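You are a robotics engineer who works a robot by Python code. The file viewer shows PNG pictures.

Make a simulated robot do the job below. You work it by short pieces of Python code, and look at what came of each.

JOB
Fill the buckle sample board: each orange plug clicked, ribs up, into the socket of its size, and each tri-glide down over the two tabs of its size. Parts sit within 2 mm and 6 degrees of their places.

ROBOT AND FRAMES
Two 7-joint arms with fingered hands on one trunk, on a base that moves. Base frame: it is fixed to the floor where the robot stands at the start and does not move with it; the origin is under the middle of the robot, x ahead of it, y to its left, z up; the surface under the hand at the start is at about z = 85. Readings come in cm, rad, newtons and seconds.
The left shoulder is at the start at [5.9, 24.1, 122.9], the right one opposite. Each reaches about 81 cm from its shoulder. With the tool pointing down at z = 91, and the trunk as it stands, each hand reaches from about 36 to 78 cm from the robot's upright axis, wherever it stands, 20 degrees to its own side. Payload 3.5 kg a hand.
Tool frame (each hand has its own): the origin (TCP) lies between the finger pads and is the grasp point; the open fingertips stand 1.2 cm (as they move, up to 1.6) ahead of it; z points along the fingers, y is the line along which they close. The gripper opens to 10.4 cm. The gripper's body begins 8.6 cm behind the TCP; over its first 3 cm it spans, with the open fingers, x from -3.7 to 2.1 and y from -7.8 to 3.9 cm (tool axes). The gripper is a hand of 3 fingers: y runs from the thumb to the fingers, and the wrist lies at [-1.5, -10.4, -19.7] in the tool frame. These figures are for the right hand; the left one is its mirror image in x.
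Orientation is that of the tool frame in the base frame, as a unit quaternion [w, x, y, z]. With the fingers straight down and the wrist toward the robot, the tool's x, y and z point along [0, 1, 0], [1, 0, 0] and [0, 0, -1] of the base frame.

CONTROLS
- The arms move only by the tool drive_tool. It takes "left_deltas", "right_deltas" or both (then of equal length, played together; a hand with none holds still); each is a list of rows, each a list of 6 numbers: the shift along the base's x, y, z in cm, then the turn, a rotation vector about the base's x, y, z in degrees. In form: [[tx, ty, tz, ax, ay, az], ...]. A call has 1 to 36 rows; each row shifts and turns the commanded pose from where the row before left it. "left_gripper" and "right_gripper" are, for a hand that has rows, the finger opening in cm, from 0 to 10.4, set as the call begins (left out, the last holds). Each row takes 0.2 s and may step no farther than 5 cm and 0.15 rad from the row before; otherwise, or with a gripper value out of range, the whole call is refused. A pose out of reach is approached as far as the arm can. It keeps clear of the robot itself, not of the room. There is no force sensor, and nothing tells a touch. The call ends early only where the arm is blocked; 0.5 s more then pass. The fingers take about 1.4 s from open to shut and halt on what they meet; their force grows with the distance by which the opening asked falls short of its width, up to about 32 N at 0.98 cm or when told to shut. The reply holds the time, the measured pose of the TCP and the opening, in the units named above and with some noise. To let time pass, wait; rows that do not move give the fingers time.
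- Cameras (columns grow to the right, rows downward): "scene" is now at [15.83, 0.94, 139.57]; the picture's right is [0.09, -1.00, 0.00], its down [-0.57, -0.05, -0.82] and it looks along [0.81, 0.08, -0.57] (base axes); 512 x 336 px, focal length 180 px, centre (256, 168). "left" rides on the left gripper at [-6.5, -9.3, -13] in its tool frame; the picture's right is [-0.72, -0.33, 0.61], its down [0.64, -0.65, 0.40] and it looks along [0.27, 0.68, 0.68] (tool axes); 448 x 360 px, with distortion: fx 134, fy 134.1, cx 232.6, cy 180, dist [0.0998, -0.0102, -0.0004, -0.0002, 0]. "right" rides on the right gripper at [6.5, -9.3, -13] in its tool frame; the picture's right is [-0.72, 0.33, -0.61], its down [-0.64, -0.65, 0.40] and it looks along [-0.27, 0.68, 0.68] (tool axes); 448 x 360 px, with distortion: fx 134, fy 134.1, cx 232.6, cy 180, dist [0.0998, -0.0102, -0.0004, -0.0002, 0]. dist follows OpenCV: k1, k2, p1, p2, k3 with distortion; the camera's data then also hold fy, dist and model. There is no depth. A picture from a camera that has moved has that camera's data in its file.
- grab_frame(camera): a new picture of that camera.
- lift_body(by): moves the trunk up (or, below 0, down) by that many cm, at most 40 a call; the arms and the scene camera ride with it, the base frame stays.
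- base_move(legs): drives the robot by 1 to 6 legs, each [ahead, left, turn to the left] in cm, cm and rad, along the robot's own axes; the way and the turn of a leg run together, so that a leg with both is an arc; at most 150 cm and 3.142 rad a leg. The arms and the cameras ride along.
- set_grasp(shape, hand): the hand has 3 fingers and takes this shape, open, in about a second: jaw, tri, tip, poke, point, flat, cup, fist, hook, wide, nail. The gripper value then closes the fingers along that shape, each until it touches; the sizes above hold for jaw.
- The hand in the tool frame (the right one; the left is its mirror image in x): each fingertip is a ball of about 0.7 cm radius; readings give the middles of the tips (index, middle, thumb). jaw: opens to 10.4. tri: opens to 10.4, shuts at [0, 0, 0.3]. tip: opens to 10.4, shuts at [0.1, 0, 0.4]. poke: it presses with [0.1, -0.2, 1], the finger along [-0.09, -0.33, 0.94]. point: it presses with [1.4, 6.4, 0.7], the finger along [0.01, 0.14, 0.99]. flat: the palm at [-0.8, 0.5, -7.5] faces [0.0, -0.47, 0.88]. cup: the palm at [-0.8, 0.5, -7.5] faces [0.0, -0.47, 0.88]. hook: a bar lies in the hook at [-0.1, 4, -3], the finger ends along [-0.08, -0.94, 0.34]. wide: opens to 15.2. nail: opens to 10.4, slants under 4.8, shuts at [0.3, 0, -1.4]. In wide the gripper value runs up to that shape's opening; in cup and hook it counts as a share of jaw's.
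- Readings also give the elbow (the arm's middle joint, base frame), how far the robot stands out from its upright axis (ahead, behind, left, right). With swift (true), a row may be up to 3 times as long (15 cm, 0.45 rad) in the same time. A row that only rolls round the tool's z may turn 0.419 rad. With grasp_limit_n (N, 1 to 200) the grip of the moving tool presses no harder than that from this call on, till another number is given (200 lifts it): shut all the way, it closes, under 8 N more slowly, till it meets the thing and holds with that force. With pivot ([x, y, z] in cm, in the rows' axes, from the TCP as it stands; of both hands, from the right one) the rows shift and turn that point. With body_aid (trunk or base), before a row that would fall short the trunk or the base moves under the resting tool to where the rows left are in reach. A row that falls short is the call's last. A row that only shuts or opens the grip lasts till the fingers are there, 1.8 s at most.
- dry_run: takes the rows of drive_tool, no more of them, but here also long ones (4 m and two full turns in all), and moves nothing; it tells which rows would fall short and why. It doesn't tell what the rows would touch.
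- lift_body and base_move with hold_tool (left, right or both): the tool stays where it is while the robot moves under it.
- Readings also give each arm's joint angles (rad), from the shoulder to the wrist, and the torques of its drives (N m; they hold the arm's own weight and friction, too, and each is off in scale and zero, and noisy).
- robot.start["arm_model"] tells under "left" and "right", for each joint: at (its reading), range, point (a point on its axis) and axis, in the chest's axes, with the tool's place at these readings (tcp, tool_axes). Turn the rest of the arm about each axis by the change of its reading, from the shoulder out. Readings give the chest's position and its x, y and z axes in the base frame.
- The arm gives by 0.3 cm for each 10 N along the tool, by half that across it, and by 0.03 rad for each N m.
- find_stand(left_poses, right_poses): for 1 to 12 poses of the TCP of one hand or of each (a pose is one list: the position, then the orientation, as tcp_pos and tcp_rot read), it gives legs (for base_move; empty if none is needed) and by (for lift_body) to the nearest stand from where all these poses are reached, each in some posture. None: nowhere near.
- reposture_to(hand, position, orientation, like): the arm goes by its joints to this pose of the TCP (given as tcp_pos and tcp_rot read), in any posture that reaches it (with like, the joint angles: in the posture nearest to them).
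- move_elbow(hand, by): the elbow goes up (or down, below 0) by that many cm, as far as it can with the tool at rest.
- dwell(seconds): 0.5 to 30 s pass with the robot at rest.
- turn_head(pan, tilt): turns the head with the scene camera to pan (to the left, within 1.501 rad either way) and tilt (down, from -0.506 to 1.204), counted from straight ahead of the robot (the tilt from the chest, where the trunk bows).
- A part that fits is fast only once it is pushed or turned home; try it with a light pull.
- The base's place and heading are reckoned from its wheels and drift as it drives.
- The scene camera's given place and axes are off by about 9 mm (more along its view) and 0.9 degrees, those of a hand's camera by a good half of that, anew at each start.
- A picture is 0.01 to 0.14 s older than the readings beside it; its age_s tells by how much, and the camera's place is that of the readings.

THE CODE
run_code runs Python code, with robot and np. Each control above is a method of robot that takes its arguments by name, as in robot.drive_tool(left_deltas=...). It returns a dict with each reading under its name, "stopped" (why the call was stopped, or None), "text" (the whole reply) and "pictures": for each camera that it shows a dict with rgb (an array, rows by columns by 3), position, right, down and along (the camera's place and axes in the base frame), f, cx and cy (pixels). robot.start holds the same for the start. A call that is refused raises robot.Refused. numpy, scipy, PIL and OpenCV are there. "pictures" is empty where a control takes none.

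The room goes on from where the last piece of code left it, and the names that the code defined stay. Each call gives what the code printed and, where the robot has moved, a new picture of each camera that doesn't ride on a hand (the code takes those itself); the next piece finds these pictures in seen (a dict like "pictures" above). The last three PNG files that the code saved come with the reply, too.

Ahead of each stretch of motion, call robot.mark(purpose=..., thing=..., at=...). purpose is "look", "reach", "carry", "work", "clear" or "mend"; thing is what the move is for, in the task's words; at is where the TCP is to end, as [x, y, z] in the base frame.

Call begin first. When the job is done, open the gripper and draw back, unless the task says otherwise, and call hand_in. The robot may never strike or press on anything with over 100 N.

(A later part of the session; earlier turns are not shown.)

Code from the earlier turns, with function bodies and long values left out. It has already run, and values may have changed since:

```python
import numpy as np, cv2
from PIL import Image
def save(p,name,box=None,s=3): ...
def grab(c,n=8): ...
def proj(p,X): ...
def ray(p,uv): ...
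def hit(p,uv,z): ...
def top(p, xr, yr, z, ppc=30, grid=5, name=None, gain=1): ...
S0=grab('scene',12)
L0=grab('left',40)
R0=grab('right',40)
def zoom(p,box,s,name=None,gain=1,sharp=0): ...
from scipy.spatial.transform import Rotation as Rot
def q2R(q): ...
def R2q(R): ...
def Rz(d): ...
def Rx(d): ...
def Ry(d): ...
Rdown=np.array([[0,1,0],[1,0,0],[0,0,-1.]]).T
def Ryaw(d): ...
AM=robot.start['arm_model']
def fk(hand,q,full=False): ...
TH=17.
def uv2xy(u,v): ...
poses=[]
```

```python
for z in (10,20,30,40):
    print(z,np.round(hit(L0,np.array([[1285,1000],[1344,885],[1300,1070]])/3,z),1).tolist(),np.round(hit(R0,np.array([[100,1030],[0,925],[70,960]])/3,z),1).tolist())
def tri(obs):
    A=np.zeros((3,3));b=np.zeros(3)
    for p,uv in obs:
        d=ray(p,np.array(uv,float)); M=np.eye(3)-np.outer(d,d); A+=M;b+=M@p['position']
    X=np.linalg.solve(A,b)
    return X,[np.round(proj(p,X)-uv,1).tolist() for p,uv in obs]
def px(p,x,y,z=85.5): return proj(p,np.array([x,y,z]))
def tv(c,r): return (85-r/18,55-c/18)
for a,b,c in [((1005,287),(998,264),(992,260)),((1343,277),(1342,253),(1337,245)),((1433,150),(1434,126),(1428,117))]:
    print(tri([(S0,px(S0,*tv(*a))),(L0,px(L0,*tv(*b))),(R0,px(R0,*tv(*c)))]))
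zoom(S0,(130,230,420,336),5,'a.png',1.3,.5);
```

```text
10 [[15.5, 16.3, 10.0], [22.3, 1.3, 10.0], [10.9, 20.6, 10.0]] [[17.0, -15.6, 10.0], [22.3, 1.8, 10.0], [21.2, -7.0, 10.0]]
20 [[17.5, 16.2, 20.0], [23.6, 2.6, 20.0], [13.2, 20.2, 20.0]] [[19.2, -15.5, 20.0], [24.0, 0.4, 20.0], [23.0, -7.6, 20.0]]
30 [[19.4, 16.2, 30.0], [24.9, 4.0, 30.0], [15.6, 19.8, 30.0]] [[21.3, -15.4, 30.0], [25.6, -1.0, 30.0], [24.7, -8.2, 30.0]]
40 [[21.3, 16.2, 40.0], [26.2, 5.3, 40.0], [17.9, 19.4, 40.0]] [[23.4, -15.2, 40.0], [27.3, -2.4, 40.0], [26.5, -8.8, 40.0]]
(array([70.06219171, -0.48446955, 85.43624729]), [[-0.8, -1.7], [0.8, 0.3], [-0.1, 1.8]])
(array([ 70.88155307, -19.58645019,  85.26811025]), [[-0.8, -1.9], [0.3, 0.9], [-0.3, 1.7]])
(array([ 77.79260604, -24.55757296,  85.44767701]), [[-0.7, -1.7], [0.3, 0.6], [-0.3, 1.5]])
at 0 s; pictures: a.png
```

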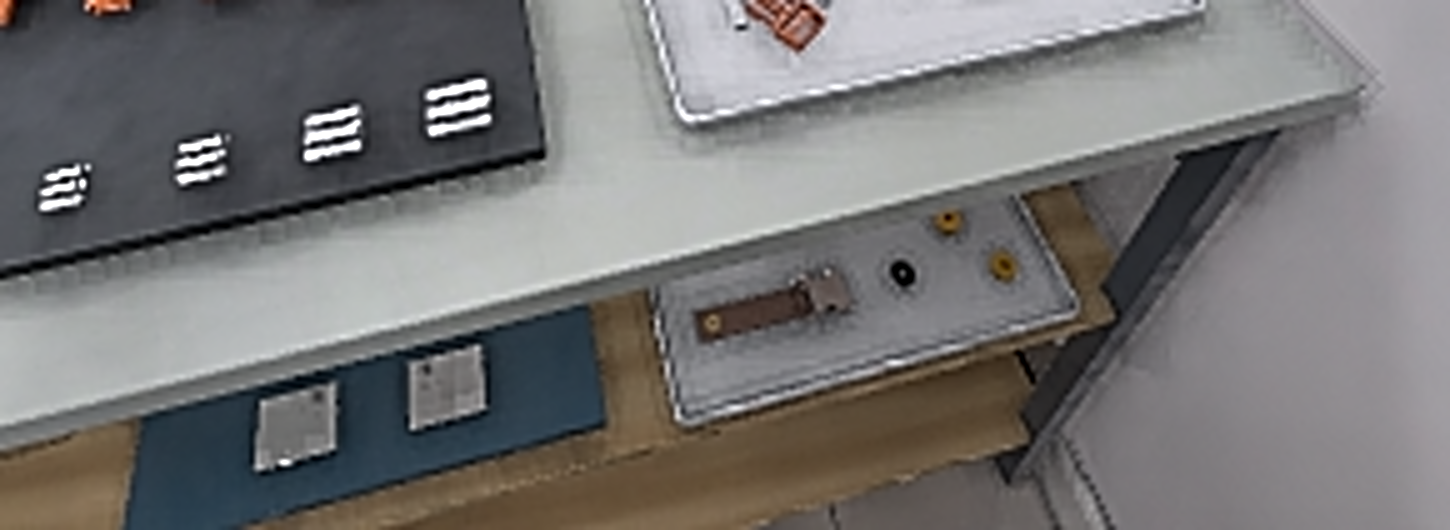

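```python
def toT(X): X=np.asarray(X); return X@Rz(TH)
print('corners',np.round(toT(hit(S0,np.array([[318,157],[404,247],[60,333],[250,288]]),85)),1))
print('R cam edge',np.round(toT(hit(R0,np.array([[0,712],[300,740],[600,768],[730,420],[180,0]])/3,85)),1))
print('L cam edge',np.round(toT(hit(L0,np.array([[1003,1078],[1344,645],[890,118],[650,470]])/3,85)),1))
print('floor wall',np.round(toT(hit(R0,np.array([[415,1078],[505,790]])/3,0)),1))
print('board',np.round(toT(hit(L0,np.array([[1085,617],[820,503],[763,1078],[670,1078]])/3,86)),1))
LO={h:np.array(AM[h]['range'])[:,0] for h in AM};HI={h:np.array(AM[h]['range'])[:,1] for h in AM}
AX={h:np.array([np.array(a)/np.linalg.norm(a) for a in AM[h]['axis']]) for h in AM}
PT={h:np.array(AM[h]['point']) for h in AM}
def rodr(a,t):
    K=np.array([[0,-a[2],a[1]],[a[2],0,-a[0]],[-a[1],a[0],0]]); return np.eye(3)+np.sin(t)*K+(1-np.cos(t))*K@K
def fkJ(h,q):
    m=AM[h];R=np.eye(3);t=np.zeros(3);pts=np.zeros((7,3));ax=np.zeros((7,3))
    for i in range(7):
        p=PT[h][i];pts[i]=R@p+t;ax[i]=R@AX[h][i]
        Ri=rodr(AX[h][i],q[i]-m['at'][i]);t=t+R@(p-Ri@p);R=R@Ri
    P=R@np.array(m['tcp'])+t;Rt=R@np.array(m['tool_axes']).T
    J=np.vstack([np.cross(ax,P-pts).T,ax.T*20])
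    return P,Rt,J,pts
def ik(h,P,R,q0,it=60,marg=.05):
    q=np.array(q0,float)
    for k in range(it):
        p,r,J,pts=fkJ(h,q)
        e=np.r_[P-p,20*Rot.from_matrix(R@r.T).as_rotvec()]
        if np.linalg.norm(e)<.05: break
        en=np.linalg.norm(e); e2=e*min(1,10/en)
        free=np.ones(7,bool)
        for _ in range(3):
            Jf=J*free; dq=Jf.T@np.linalg.solve(Jf@Jf.T+2*np.eye(6),e2)
            bad=((q+dq<LO[h]+marg)|(q+dq>HI[h]-marg))&free
            if not bad.any(): break
            free&=~bad
        q=np.clip(q+dq,LO[h]+marg,HI[h]-marg)
    return q,np.linalg.norm(e),pts
CH0=(np.array(robot.start['chest position']),np.array(robot.start['chest axes']).T)
def chest_at(x,y,hd,ch=CH0):
    return np.array([x,y,0])+Rz(hd)@ch[0],Rz(hd)@ch[1]
SEEDS=[np.array(AM['right']['at']),np.array([1.2,1.0,-1.0,1.2,0.5,-1.2,0.7]),np.array([1.0,1.3,-1.3,1.3,1.2,-1.0,0.3]),np.array([.8,.4,0,1.2,0,-1.2,0])]
def reach(h,ch,P,R):
    Pc=ch[1].T@(np.array(P)-ch[0]);Rc=ch[1].T@R;best=None
    for s in SEEDS:
        q,e,pts=ik(h,Pc,Rc,s)
        if best is None or e<best[1]: best=(q,e,ch[0]+ch[1]@pts[3])
        if e<.06:break
    return best
PL={38:(70.5,-12.8,68),32:(61.3,-2.3,22),25:(54.8,-6.7,47),20:(63,-12.3,142),15:(68,-28.2,45)}
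TG={38:(62,-20.5,17),32:(71,-19.5,70),25:(78,-24.5,-20),20:(65.3,-24.5,100),15:(70.3,-.3,30)}
def test(x,y,hd,dz=0):
    ch=chest_at(x,y,hd); ch=(ch[0]+[0,0,dz],ch[1]); out={}
    for k,(a,b,d) in PL.items():
        out['p%d'%k]=reach('right',ch,[a,b,87],Ryaw(d+90))[1]
    for k,(a,b,d) in TG.items():
        out['t%d'%k]=reach('right',ch,[a,b,87],Ryaw(d))[1]
    for v in (1,17,33):
        out['s%d'%v]=reach('right',ch,[*uv2xy(59,v),88],Ryaw(107))[1]
        out['tab%d'%v]=reach('right',ch,[*uv2xy(48,v),88],Ryaw(17))[1]
        out['tabb%d'%v]=reach('right',ch,[*uv2xy(48,v),88],Ryaw(107))[1]
    return {k:round(v,1) for k,v in out.items() if v>.1}
for (u,v,hd,dz) in [(10,0,17,0),(10,0,40,0),(10,0,60,0),(10,0,60,-8),(10,8,60,-8),(10,8,45,-8),(10,0,75,-8)]:
    print(u,v,hd,dz,test(*uv2xy(u,v),hd,dz))
```

```text
corners [[ 95.3 -56.6  85. ]
 [ 38.2 -57.4  85. ]
 [ 36.2  37.8  85. ]
 [ 36.6  -6.4  85. ]]
R cam edge [[ 38.3 -13.1  85. ]
 [ 38.4 -23.8  85. ]
 [ 39.3 -44.5  85. ]
 [ 98.7 -55.8  85. ]
 [ 96.6  13.2  85. ]]
L cam edge [[ 37.1  18.4  85. ]
 [ 37.9  -8.   85. ]
 [ 97.9 -56.3  85. ]
 [ 97.2   3.9  85. ]]
floor wall [[ -0.3 -63.6  -0. ]
 [ 40.4 -61.7   0. ]]
board [[44.8 -4.  86. ]
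 [65.4 -3.4 86. ]
 [43.7 30.3 86. ]
 [47.4 36.9 86. ]]
10 0 17 0 {'p38': np.float64(1.7), 'p20': np.float64(1.3), 'p15': np.float64(0.4), 's33': np.float64(9.9), 'tab33': np.float64(10.2), 'tabb33': np.float64(5.8)}
10 0 40 0 {'tab33': np.float64(3.3)}
10 0 60 0 {'tab1': np.float64(3.2), 'tabb1': np.float64(0.4)}
10 0 60 -8 {'tab1': np.float64(7.1), 'tabb1': np.float64(3.4)}
10 8 60 -8 {'p15': np.float64(1.1), 'tab1': np.float64(10.6), 'tabb1': np.float64(3.5), 'tab17': np.float64(2.9), 'tabb17': np.float64(1.1)}
10 8 45 -8 {'tab1': np.float64(7.0), 'tabb1': np.float64(0.8)}
10 0 75 -8 {'tab1': np.float64(10.9), 'tabb1': np.float64(5.6), 'tab17': np.float64(2.4), 'tabb17': np.float64(2.6)}
at 0 s; pictures: none, as the robot has not moved
```

```python
TH=18.5
def reachm(h,ch,P,R,marg=.15):
    Pc=ch[1].T@(np.array(P)-ch[0]);Rc=ch[1].T@R;best=None
    for s in SEEDS[:3]:
        q,e,pts=ik(h,Pc,Rc,s,it=30,marg=marg)
        if best is None or e<best[1]: best=(q,e,ch[0]+ch[1]@pts[3])
        if e<.06:break
    return best
def test(x,y,hd,dz=0):
    ch=chest_at(x,y,hd); ch=(ch[0]+[0,0,dz],ch[1]); out={}
    for k,(a,b,d) in PL.items():
        out['p%d'%k]=reachm('right',ch,[a,b,87],Ryaw(d+90))[1]
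    for k,(a,b,d) in TG.items():
        out['t%d'%k]=reachm('right',ch,[a,b,87],Ryaw(d))[1]
    for v in (0,16,32):
        out['s%d'%v]=reachm('right',ch,[*uv2xy(60,v),88],Ryaw(108.5))[1]
        out['tab%d'%v]=reachm('right',ch,[*uv2xy(48.5,v),88],Ryaw(18.5))[1]
        out['tabH%d'%v]=reachm('right',ch,[*uv2xy(48.5,v),93],Ryaw(18.5))[1]
        out['tabb%d'%v]=reachm('right',ch,[*uv2xy(48.5,v),88],Ryaw(108.5))[1]
    return {k:float(round(v,1)) for k,v in out.items() if v>.1}
for (u,v,hd,dz) in [(10,0,35,0),(10,0,45,0),(10,4,35,0),(10,4,45,0),(10,8,35,0),(8,4,45,0),(8,0,52,0),(10,4,40,4),(10,4,40,-4),(10,-3,52,0)]:
    print(u,v,hd,dz,test(*uv2xy(u,v),hd,dz))
ps=[robot.grab_frame(camera='right')['pictures']['right'] for i in range(10)]
print(np.std([p['position'] for p in ps],0),np.std([p['along'] for p in ps],0),np.std([p['rgb'].astype(float) for p in ps],0).mean())
```

```text
10 0 35 0 {'p20': 8.3, 'tabH0': 0.7, 's32': 2.6, 'tab32': 8.1, 'tabH32': 5.1}
10 0 45 0 {'p20': 7.5, 'tab0': 1.4, 'tabH0': 3.1, 'tab32': 3.5, 'tabH32': 3.0}
10 4 35 0 {'p20': 5.9, 'tab0': 1.0, 'tabH0': 2.3, 'tab32': 3.1, 'tabH32': 2.8}
10 4 45 0 {'p20': 8.0, 'tab0': 3.2, 'tabH0': 6.4}
10 8 35 0 {'p20': 5.9, 'p15': 1.7, 'tab0': 2.4, 'tabH0': 6.3}
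8 4 45 0 {'p20': 5.2, 'p15': 0.2, 'tab0': 2.6, 'tabH0': 5.9}
8 0 52 0 {'p20': 1.4, 'tab0': 2.5, 'tabH0': 5.6}
10 4 40 4 {'p20': 5.5, 'p15': 0.3, 'tabH0': 2.4, 'tab32': 1.2, 'tabH32': 0.6}
10 4 40 -4 {'p20': 6.8, 'tab0': 3.4, 'tabH0': 6.3, 'tab32': 0.4, 'tabH32': 0.4}
10 -3 52 0 {'tab0': 1.6, 'tabH0': 4.9, 'tab32': 0.2}
[7.10542736e-15 1.77635684e-15 2.84217094e-14] [0.00000000e+00 5.55111512e-17 0.00000000e+00] 7.651960938881102
at 0 s; pictures: none, as the robot has not moved
```

```python
ST={k:v for k,v in robot.start.items()}
def upd(r,show=True):
    for k,v in r.items():
        if k not in('pictures','text'): ST[k]=v
    if show:
        print('t',r.get('t'),'stopped',r.get('stopped'),'| R',r.get('right_tcp_pos'),r.get('right_tcp_rot'),'open',r.get('right_opening'),'q',r.get('right_joint angles'))
    return r
phi=np.radians(50); D=uv2xy(9,0)
M=np.array([[np.sin(phi),-(1-np.cos(phi))],[1-np.cos(phi),np.sin(phi)]])/phi
al=np.linalg.solve(M,D); print(al)
robot.mark(purpose='reach',thing='stand at the tray and the sample board',at=[56.8,28.3,111.3])
r=upd(robot.base_move(legs=[[float(al[0]),float(al[1]),float(phi)]])); print(r['text'])
robot.mark(purpose='look',thing='tray and sample board',at=[float(v) for v in ST['right_tcp_pos']])
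r=upd(robot.turn_head(pan=-0.85,tilt=0.9))
S1=grab('scene',10);L1=grab('left',20);R1=grab('right',30)
zoom(S1,(0,0,512,336),3,'a.png');zoom(L1,(0,0,448,360),3,'b.png');zoom(R1,(0,0,448,360),3,'c.png');
```

```text
[ 9.23232124 -1.05189014]
t 3.0 stopped None | R [55.79, 28.84, 111.56] [0.0, 0.335, 0.942, 0.0] open 10.39 q [1.127, 0.548, -0.531, 2.044, 0.73, -2.009, 0.756]
t: 3.0
left_tcp_pos: [19.68, 52.82, 107.32]
left_tcp_rot: [0.0, 0.335, 0.942, 0.001]
left_opening: 10.36
left_shape: jaw
left_fingertips: [[-0.72, 5.71, 0.28], [1.11, 5.94, 0.39], [0.01, -5.89, 0.21]]
left_joint angles: [0.902, 0.63, -0.421, 2.251, 0.712, -2.007, 0.764]
left_joint torques: [10.19, 1.99, 3.18, 1.11, -0.28, 0.62, 0.01]
left_elbow: [-7.48, 48.35, 107.17]
right_tcp_pos: [55.79, 28.84, 111.56]
right_tcp_rot: [0.0, 0.335, 0.942, 0.0]
right_opening: 10.39
right_shape: jaw
right_fingertips: [[0.65, 5.77, 0.36], [-1.11, 5.92, 0.47], [0.0, -5.89, 0.24]]
right_joint angles: [1.127, 0.548, -0.531, 2.044, 0.73, -2.009, 0.756]
right_joint torques: [12.89, 2.29, 4.88, 2.43, -0.48, 0.5, -0.13]
right_elbow: [56.79, 1.4, 111.19]
trunk travel left (down, up): [-32.5, 42.9]
robot x, y, heading: [8.23, 2.57, 0.889]
stands out: [58.1, 24.0, 48.2, 45.8]
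chest position: [10.63, 5.72, 123.11]
chest axes: [[0.6276, 0.771, -0.1081], [-0.7755, 0.6313, -0.0002], [0.0681, 0.084, 0.9941]]
head pan, tilt: [0.094, 0.611]
t 4.6 stopped None | R [55.82, 28.85, 111.55] [0.0, 0.335, 0.942, 0.0] open 10.39 q [1.127, 0.548, -0.531, 2.044, 0.73, -2.009, 0.756]
at 5 s; pictures: scene, a.png, b.png, c.png
```

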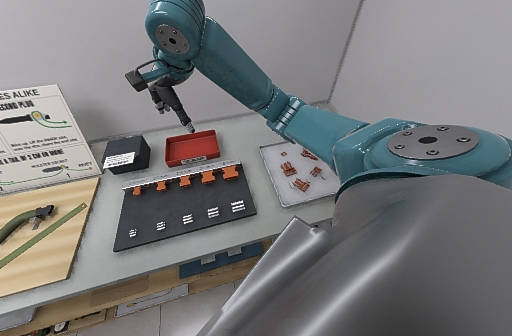

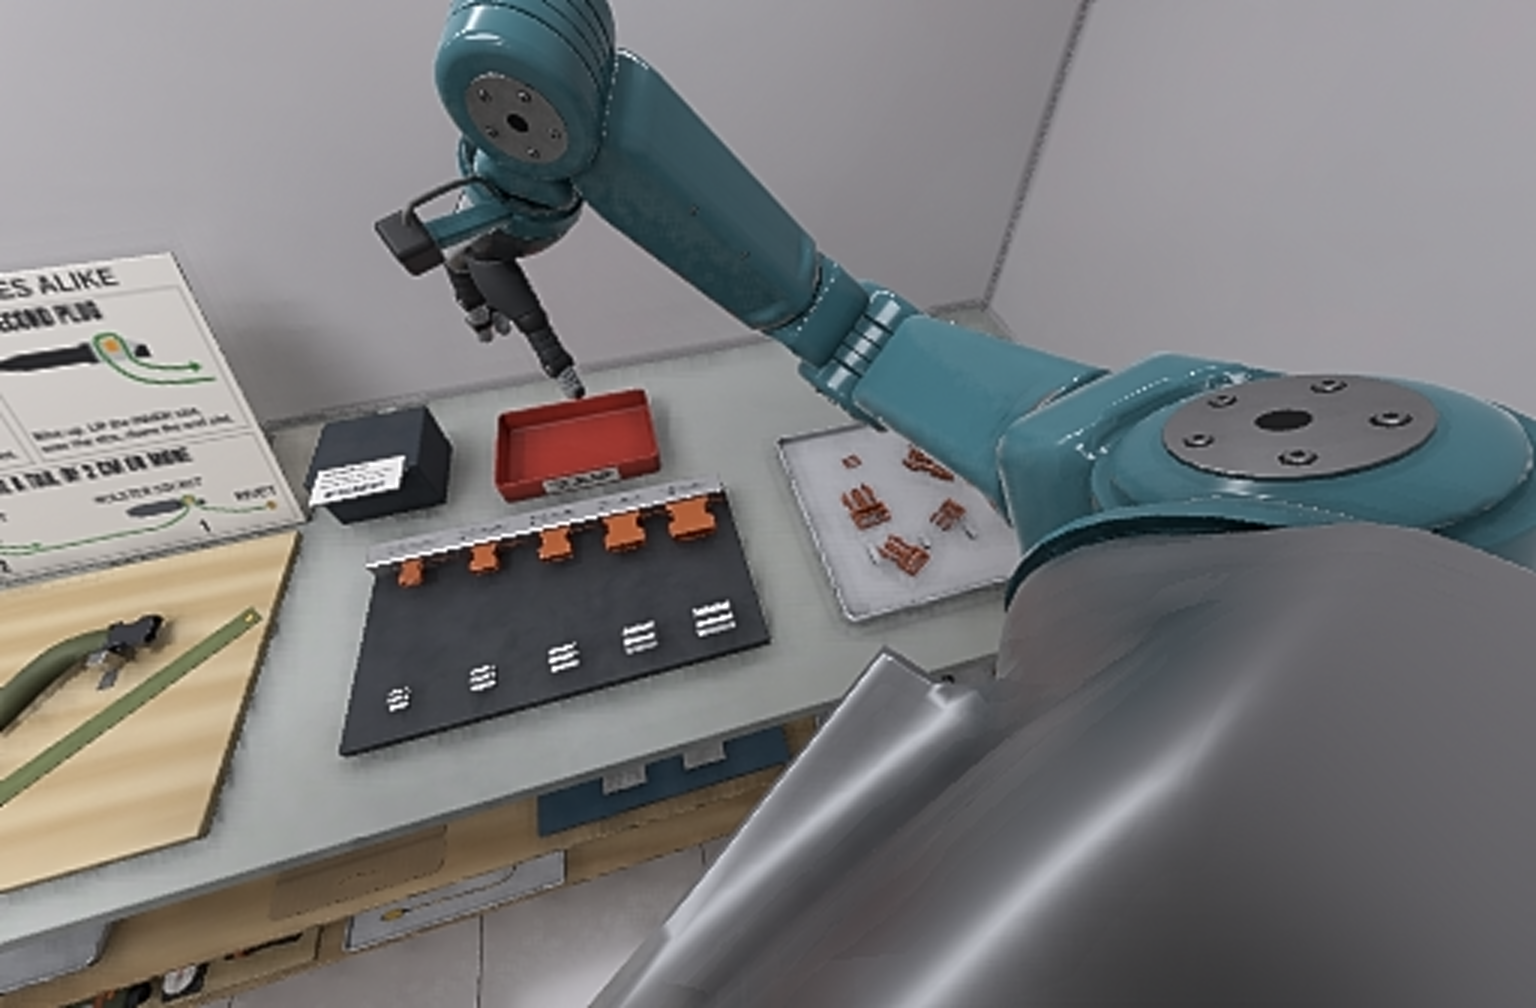

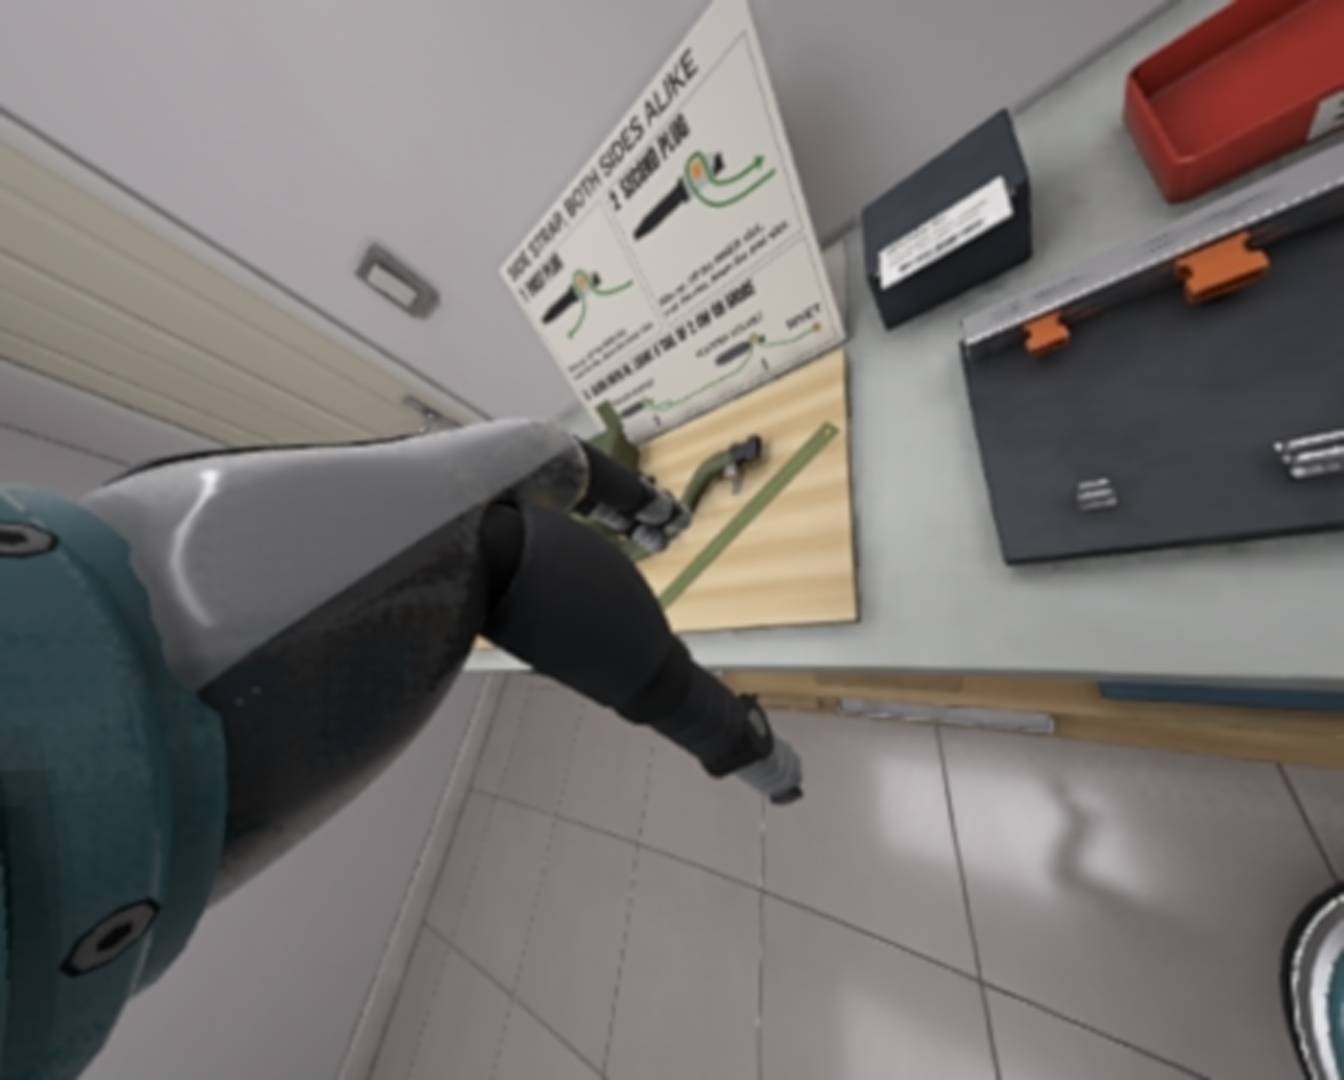

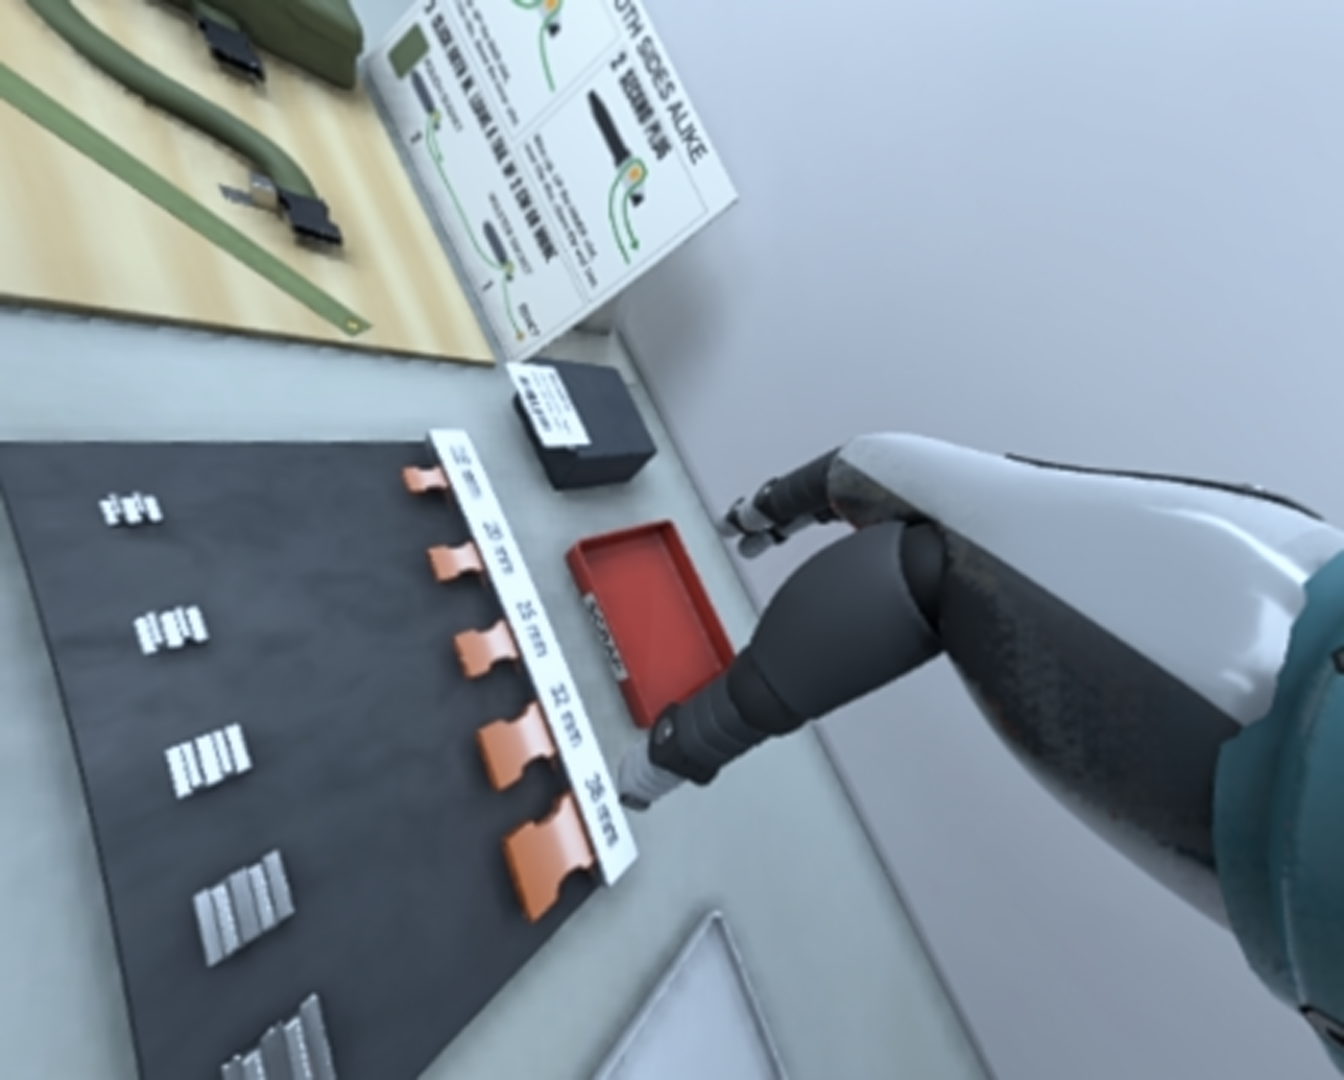

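```python
def T2B(X): return np.asarray(X,float)@Rz(TH).T
def topT(p,ur,vr,z,ppc=30,grid=5,name=None,gain=1,sharp=0):
    q=dict(p)
    for k in ['position','right','down','along']: q[k]=toT(p[k])
    if sharp: q['img']=p['img']+sharp*(p['img']-cv2.GaussianBlur(p['img'],(0,0),1.2))
    return top(q,ur,vr,z,ppc,grid,name,gain)
zoom(L1,(160,0,290,150),8,'a.png',1.1,1)
a=topT(R1,(42,68),(-8,40),87,32,sharp=1);b=topT(S1,(42,68),(-8,40),87,32)
Image.fromarray(np.vstack([a,b])).save('b.png')
zoom(R1,(20,140,220,360),7,'c.png',1.1,1);
```

```text
at 5 s; pictures: a.png, b.png, c.png
```

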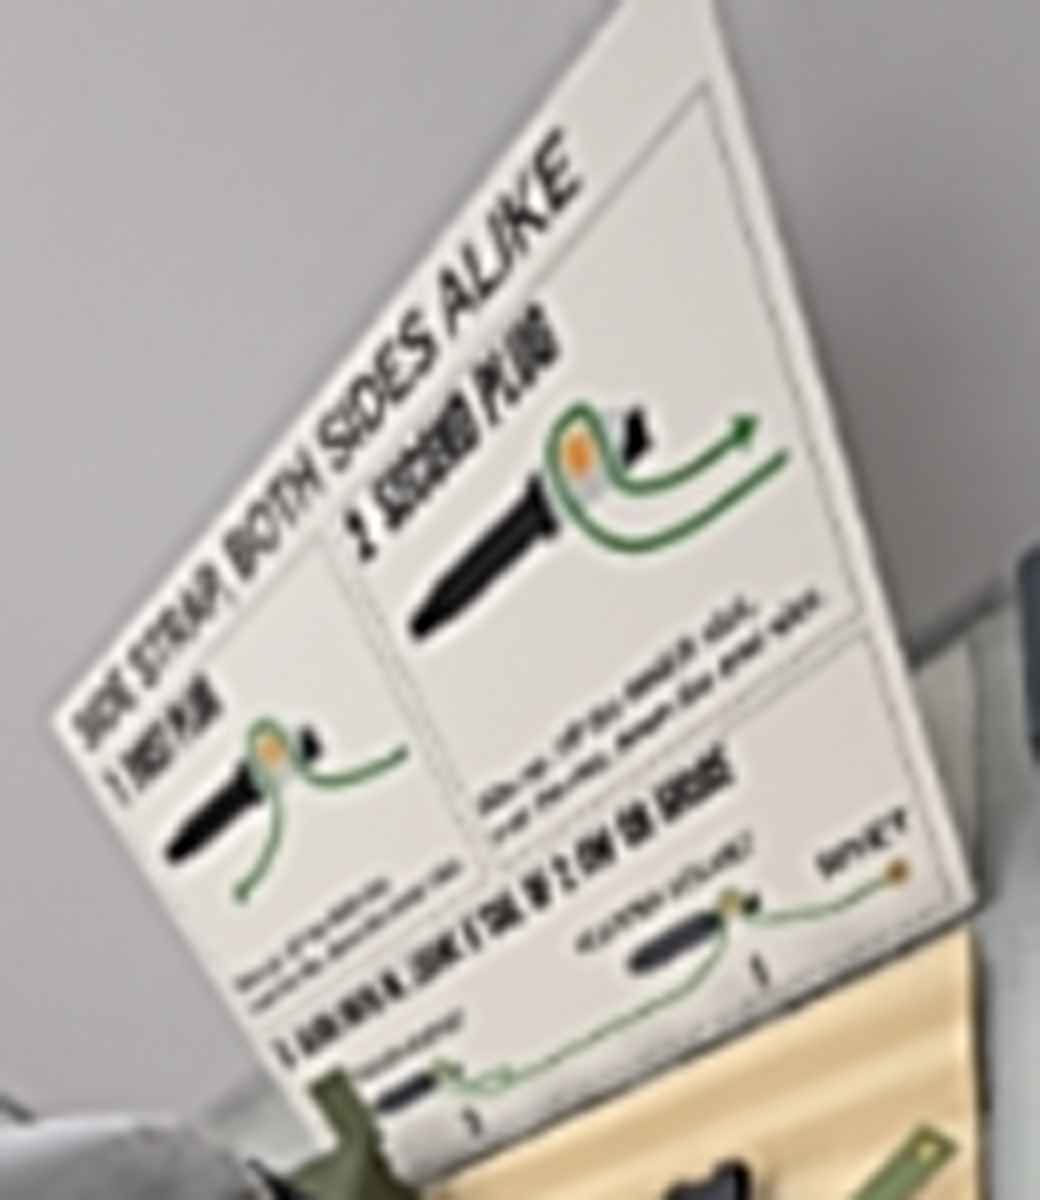

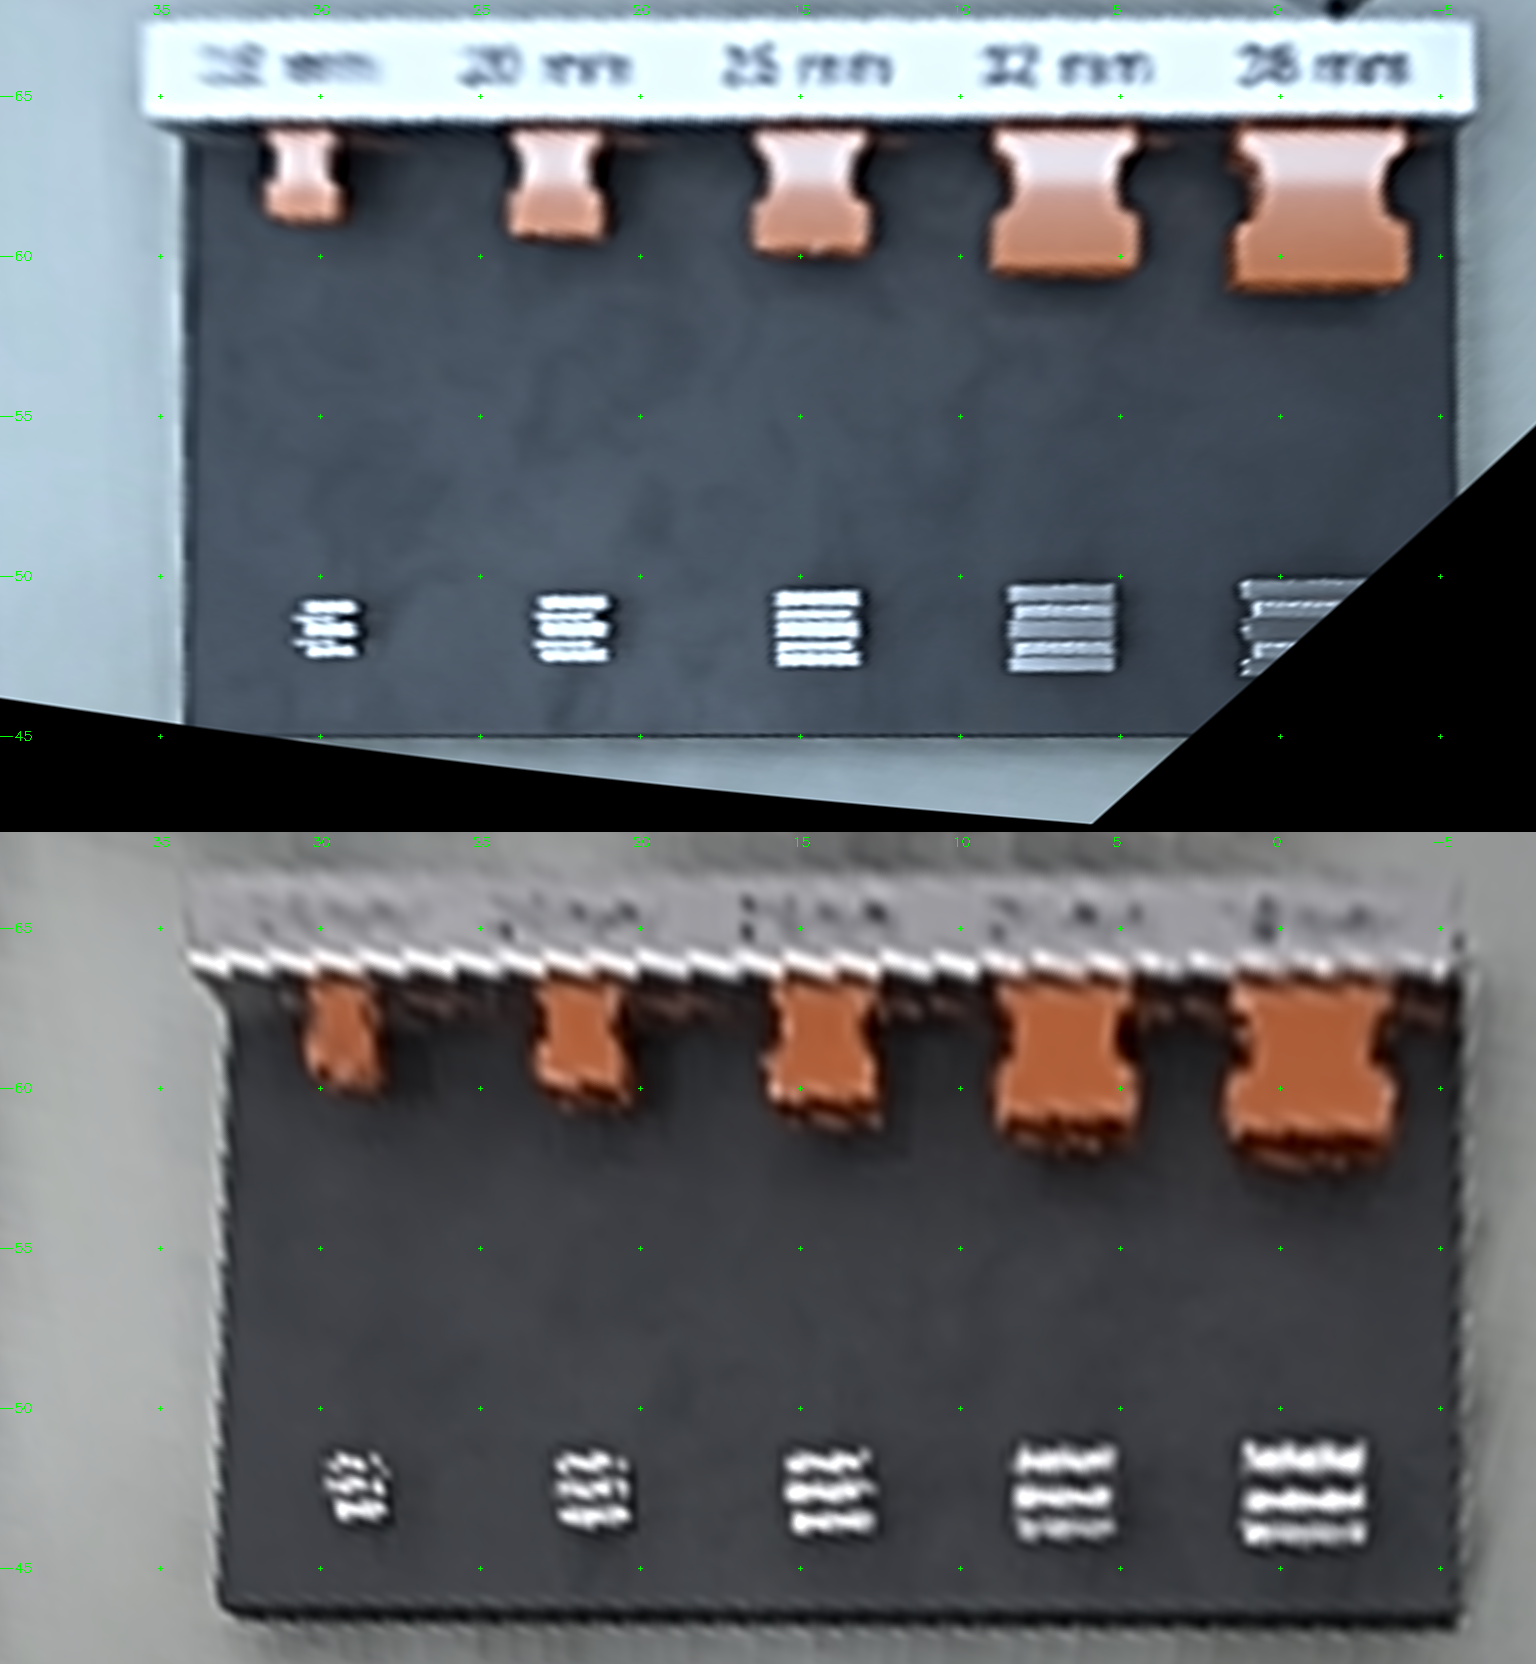

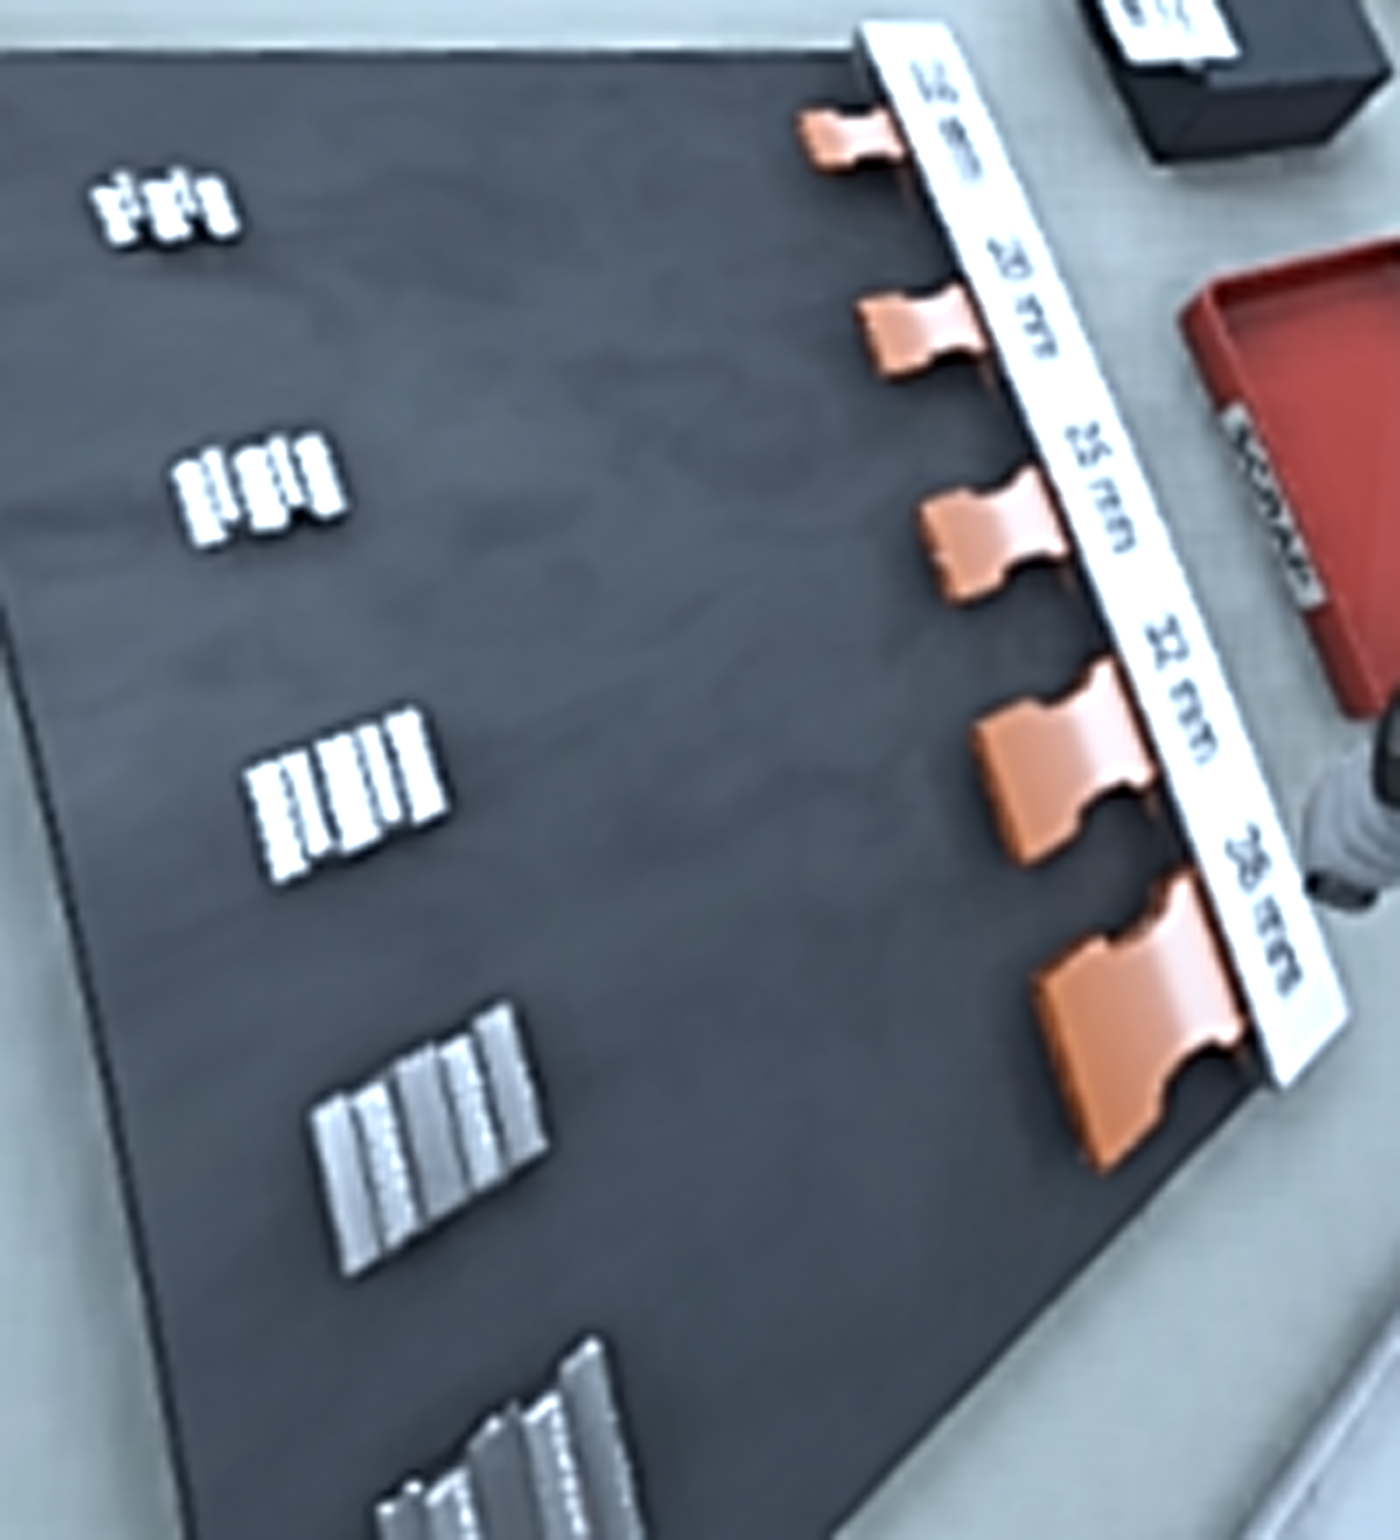

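```python
from scipy.spatial.transform import Slerp
from scipy.interpolate import CubicSpline, PchipInterpolator
RT=Rz(TH)
def YT(d): return Rz(d)@Rdown          # tool orientation in table frame
def meas(h='right'): return toT(np.array(ST[h+'_tcp_pos'],float)),RT.T@q2R(ST[h+'_tcp_rot'])
CMD={h:meas(h) for h in ('left','right')}
def yawof(R): return np.degrees(np.arctan2(R[1,1],R[0,1]))
def plan(P0,R0,wps,vmax=3.6,wmax=.125,nmin=1,rad=3.0):
    Ps=[np.array(P0,float)]+[np.array(w[0],float) for w in wps]; Rs=[R0]+[w[1] for w in wps]
    # dense polyline in cost (rows at full speed), corners rounded
    c=[0]
    for i in range(1,len(Ps)):
        c.append(c[-1]+max(np.linalg.norm(Ps[i]-Ps[i-1])/vmax,Rot.from_matrix(Rs[i]@Rs[i-1].T).magnitude()/wmax,1e-4))
    c=np.array(c);L=c[-1]
    sl=Slerp(c,Rot.from_matrix(Rs)); f=PchipInterpolator(c,np.array(Ps)) if len(Ps)>2 else (lambda s:Ps[0]+np.outer(s/L,Ps[1]-Ps[0]))
    n=max(nmin,int(np.ceil(L+(1.5 if L>1.5 else 0))))
    while True:
        w=np.minimum(np.minimum(np.arange(n)+.8,np.arange(n)[::-1]+.8)/2.3,1)
        s=np.r_[0,np.cumsum(w)]/w.sum()*L; s[-1]=L
        P=f(s);R=sl(s)
        dP=np.diff(P,axis=0);dR=(R[1:]*R[:-1].inv()).as_rotvec()
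        if np.linalg.norm(dP,axis=1).max()<min(4.9,vmax*1.3) and np.linalg.norm(dR,axis=1).max()<.147: break
        n+=1
    rows=np.hstack([dP@RT.T,np.degrees(dR)@RT.T])
    return rows.tolist()
LOG=[]
def show(h='right'):
    P,R=meas(h); Pc,Rc=CMD[h]
    print('t',ST['t'],'stop',ST['stopped'],'P',np.round(P,2),'yaw %.1f'%yawof(R),'err',np.round(P-Pc,2),np.round(Rot.from_matrix(R@Rc.T).as_rotvec(degrees=True),1),'open',ST[h+'_opening'])
def go(wps,grip=None,h='right',vmax=3.6,wmax=.125,nmin=1,dry=False,quiet=False,pre=0,post=0,**kw):
    rows=[[0.]*6]*pre+plan(*CMD[h],wps,vmax,wmax,nmin)+[[0.]*6]*post
    if dry:
        print(len(rows),robot.dry_run(**{h+'_deltas':rows})['text']); return
    a={h+'_deltas':rows}
    if grip is not None: a[h+'_gripper']=float(grip)
    r=robot.drive_tool(**a,**kw); upd(r,False)
    CMD[h]=(np.array(wps[-1][0],float),wps[-1][1])
    LOG.append((CMD[h],dict(ST)))
    if not quiet: show(h)
    if r['stopped']: print(r['text'])
    return r
def mark(purpose,thing,P): robot.mark(purpose=purpose,thing=thing,at=[float(round(v,1)) for v in T2B(P)])
print(CMD['right'][0],yawof(CMD['right'][1]))
for k,(a,b,d) in {**{'p%d'%k:v for k,v in PL.items()},**{'t%d'%k:v for k,v in TG.items()}}.items(): print(k,np.round(toT([a,b,0])[:2],1),d-TH)
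go([([57,-12,94],YT(75))],dry=True)
go([([57,-12,94],YT(75)),([52.3,-39,92],YT(88)),([52.3,-39,86],YT(88))],dry=True)
go([([57,-12,94],YT(75)),([52.3,-39,92],YT(88)),([48.3,-1,92],YT(90)),([48.3,30,90],YT(90)),([60,30,88],YT(90))],dry=True,vmax=4.5)
```

```text
[ 62.08966577   9.64719153 111.55      ] 32.34654886951204
p38 [ 62.8 -34.5] 49.5
p32 [ 57.4 -21.6] 3.5
p25 [ 49.8 -23.7] 28.5
p20 [ 55.8 -31.7] 123.5
p15 [ 55.5 -48.3] 26.5
t38 [ 52.3 -39.1] -1.5
t32 [ 61.1 -41. ] 51.5
t25 [ 66.2 -48. ] -38.5
t20 [ 54.2 -44. ] 81.5
t15 [ 66.6 -22.6] 11.5
10 every row is in reach
right fingertips at the last pose, as now bent (base frame): [[56.9, 12.6, 93.7], [58.6, 12.8, 93.6], [58.3, 0.9, 93.8]]
20 every row is in reach
right fingertips at the last pose, as now bent (base frame): [[59.8, -14.9, 85.6], [61.4, -14.3, 85.5], [63.7, -25.9, 85.7]]
Traceback (most recent call last):
  File "code11", line 48, in <module>
    go([([57,-12,94],YT(75)),([52.3,-39,92],YT(88)),([48.3,-1,92],YT(90)),([48.3,30,90],YT(90)),([60,30,88],YT(90))],dry=True,vmax=4.5)
    ~~^^^^^^^^^^^^^^^^^^^^^^^^^^^^^^^^^^^^^^^^^^^^^^^^^^^^^^^^^^^^^^^^^^^^^^^^^^^^^^^^^^^^^^^^^^^^^^^^^^^^^^^^^^^^^^^^^^^^^^^^^^^^^^^^^
  File "code11", line 34, in go
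    print(len(rows),robot.dry_run(**{h+'_deltas':rows})['text']); return
                    ~~~~~~~~~~~~~^^^^^^^^^^^^^^^^^^^^^^
Refused: the rows must be a list of 1 to 36 entries
at 5 s; pictures: scene
```

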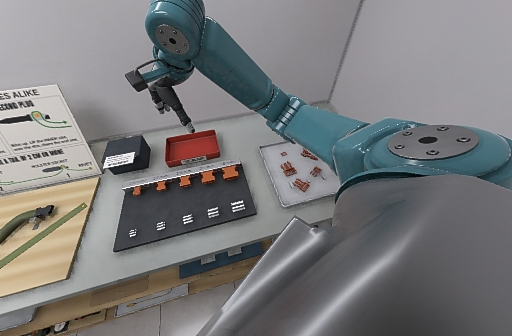

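```python
def dry(wps,h='right'):
    P,R=CMD[h];rows=[]
    for p,r in wps:
        p=np.array(p,float); rows.append([*(RT@(p-P)),*(RT@Rot.from_matrix(r@R.T).as_rotvec(degrees=True))]);P,R=p,r
    print(robot.dry_run(**{h+'_deltas':np.array(rows).tolist()})['text'])
dry([([57,-12,94],YT(75)),([52.3,-39,92],YT(88)),([48.3,-1,92],YT(90)),([48.3,-1,87],YT(90)),([48.3,30,87],YT(90)),([61,30,87.5],YT(90))])
mark('reach','38 mm tri-glide',[52.3,-39,87])
r=upd(robot.set_grasp(shape='nail',hand='right'));print(ST['right_fingertips'])
go([([57,-14,93],YT(80))],grip=4.8);print(ST['right_fingertips'],ST['right_elbow'],ST['right_joint angles'])
R2=grab('right',30)
zoom(R2,(0,0,448,360),3.4,'a.png',1.1,.7);
```

```text
every row is in reach
right fingertips at the last pose, as now bent (base frame): [[45.9, 53.2, 87.1], [47.5, 53.8, 87.0], [50.2, 42.3, 87.2]]
t 5.5 stopped None | R [55.82, 28.85, 111.55] [0.0, 0.335, 0.942, 0.0] open 9.77 q [1.127, 0.55, -0.531, 2.044, 0.73, -2.009, 0.756]
[[0.03, 5.82, 0.19], [-0.93, -0.33, -4.39], [0.0, -5.89, 0.24]]
t 8.0 stop None P [ 57.06 -13.88  93.02] yaw 80.1 err [0.06 0.12 0.02] [0.4 0.  0.1] open 4.84
[[0.13, 3.13, -1.47], [-0.91, -0.39, -4.73], [0.08, -3.1, -1.41]] [47.06, -28.54, 108.63] [-0.422, 0.986, 0.538, 2.136, 1.491, -1.241, -0.642]
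at 8 s; pictures: scene, a.png
```

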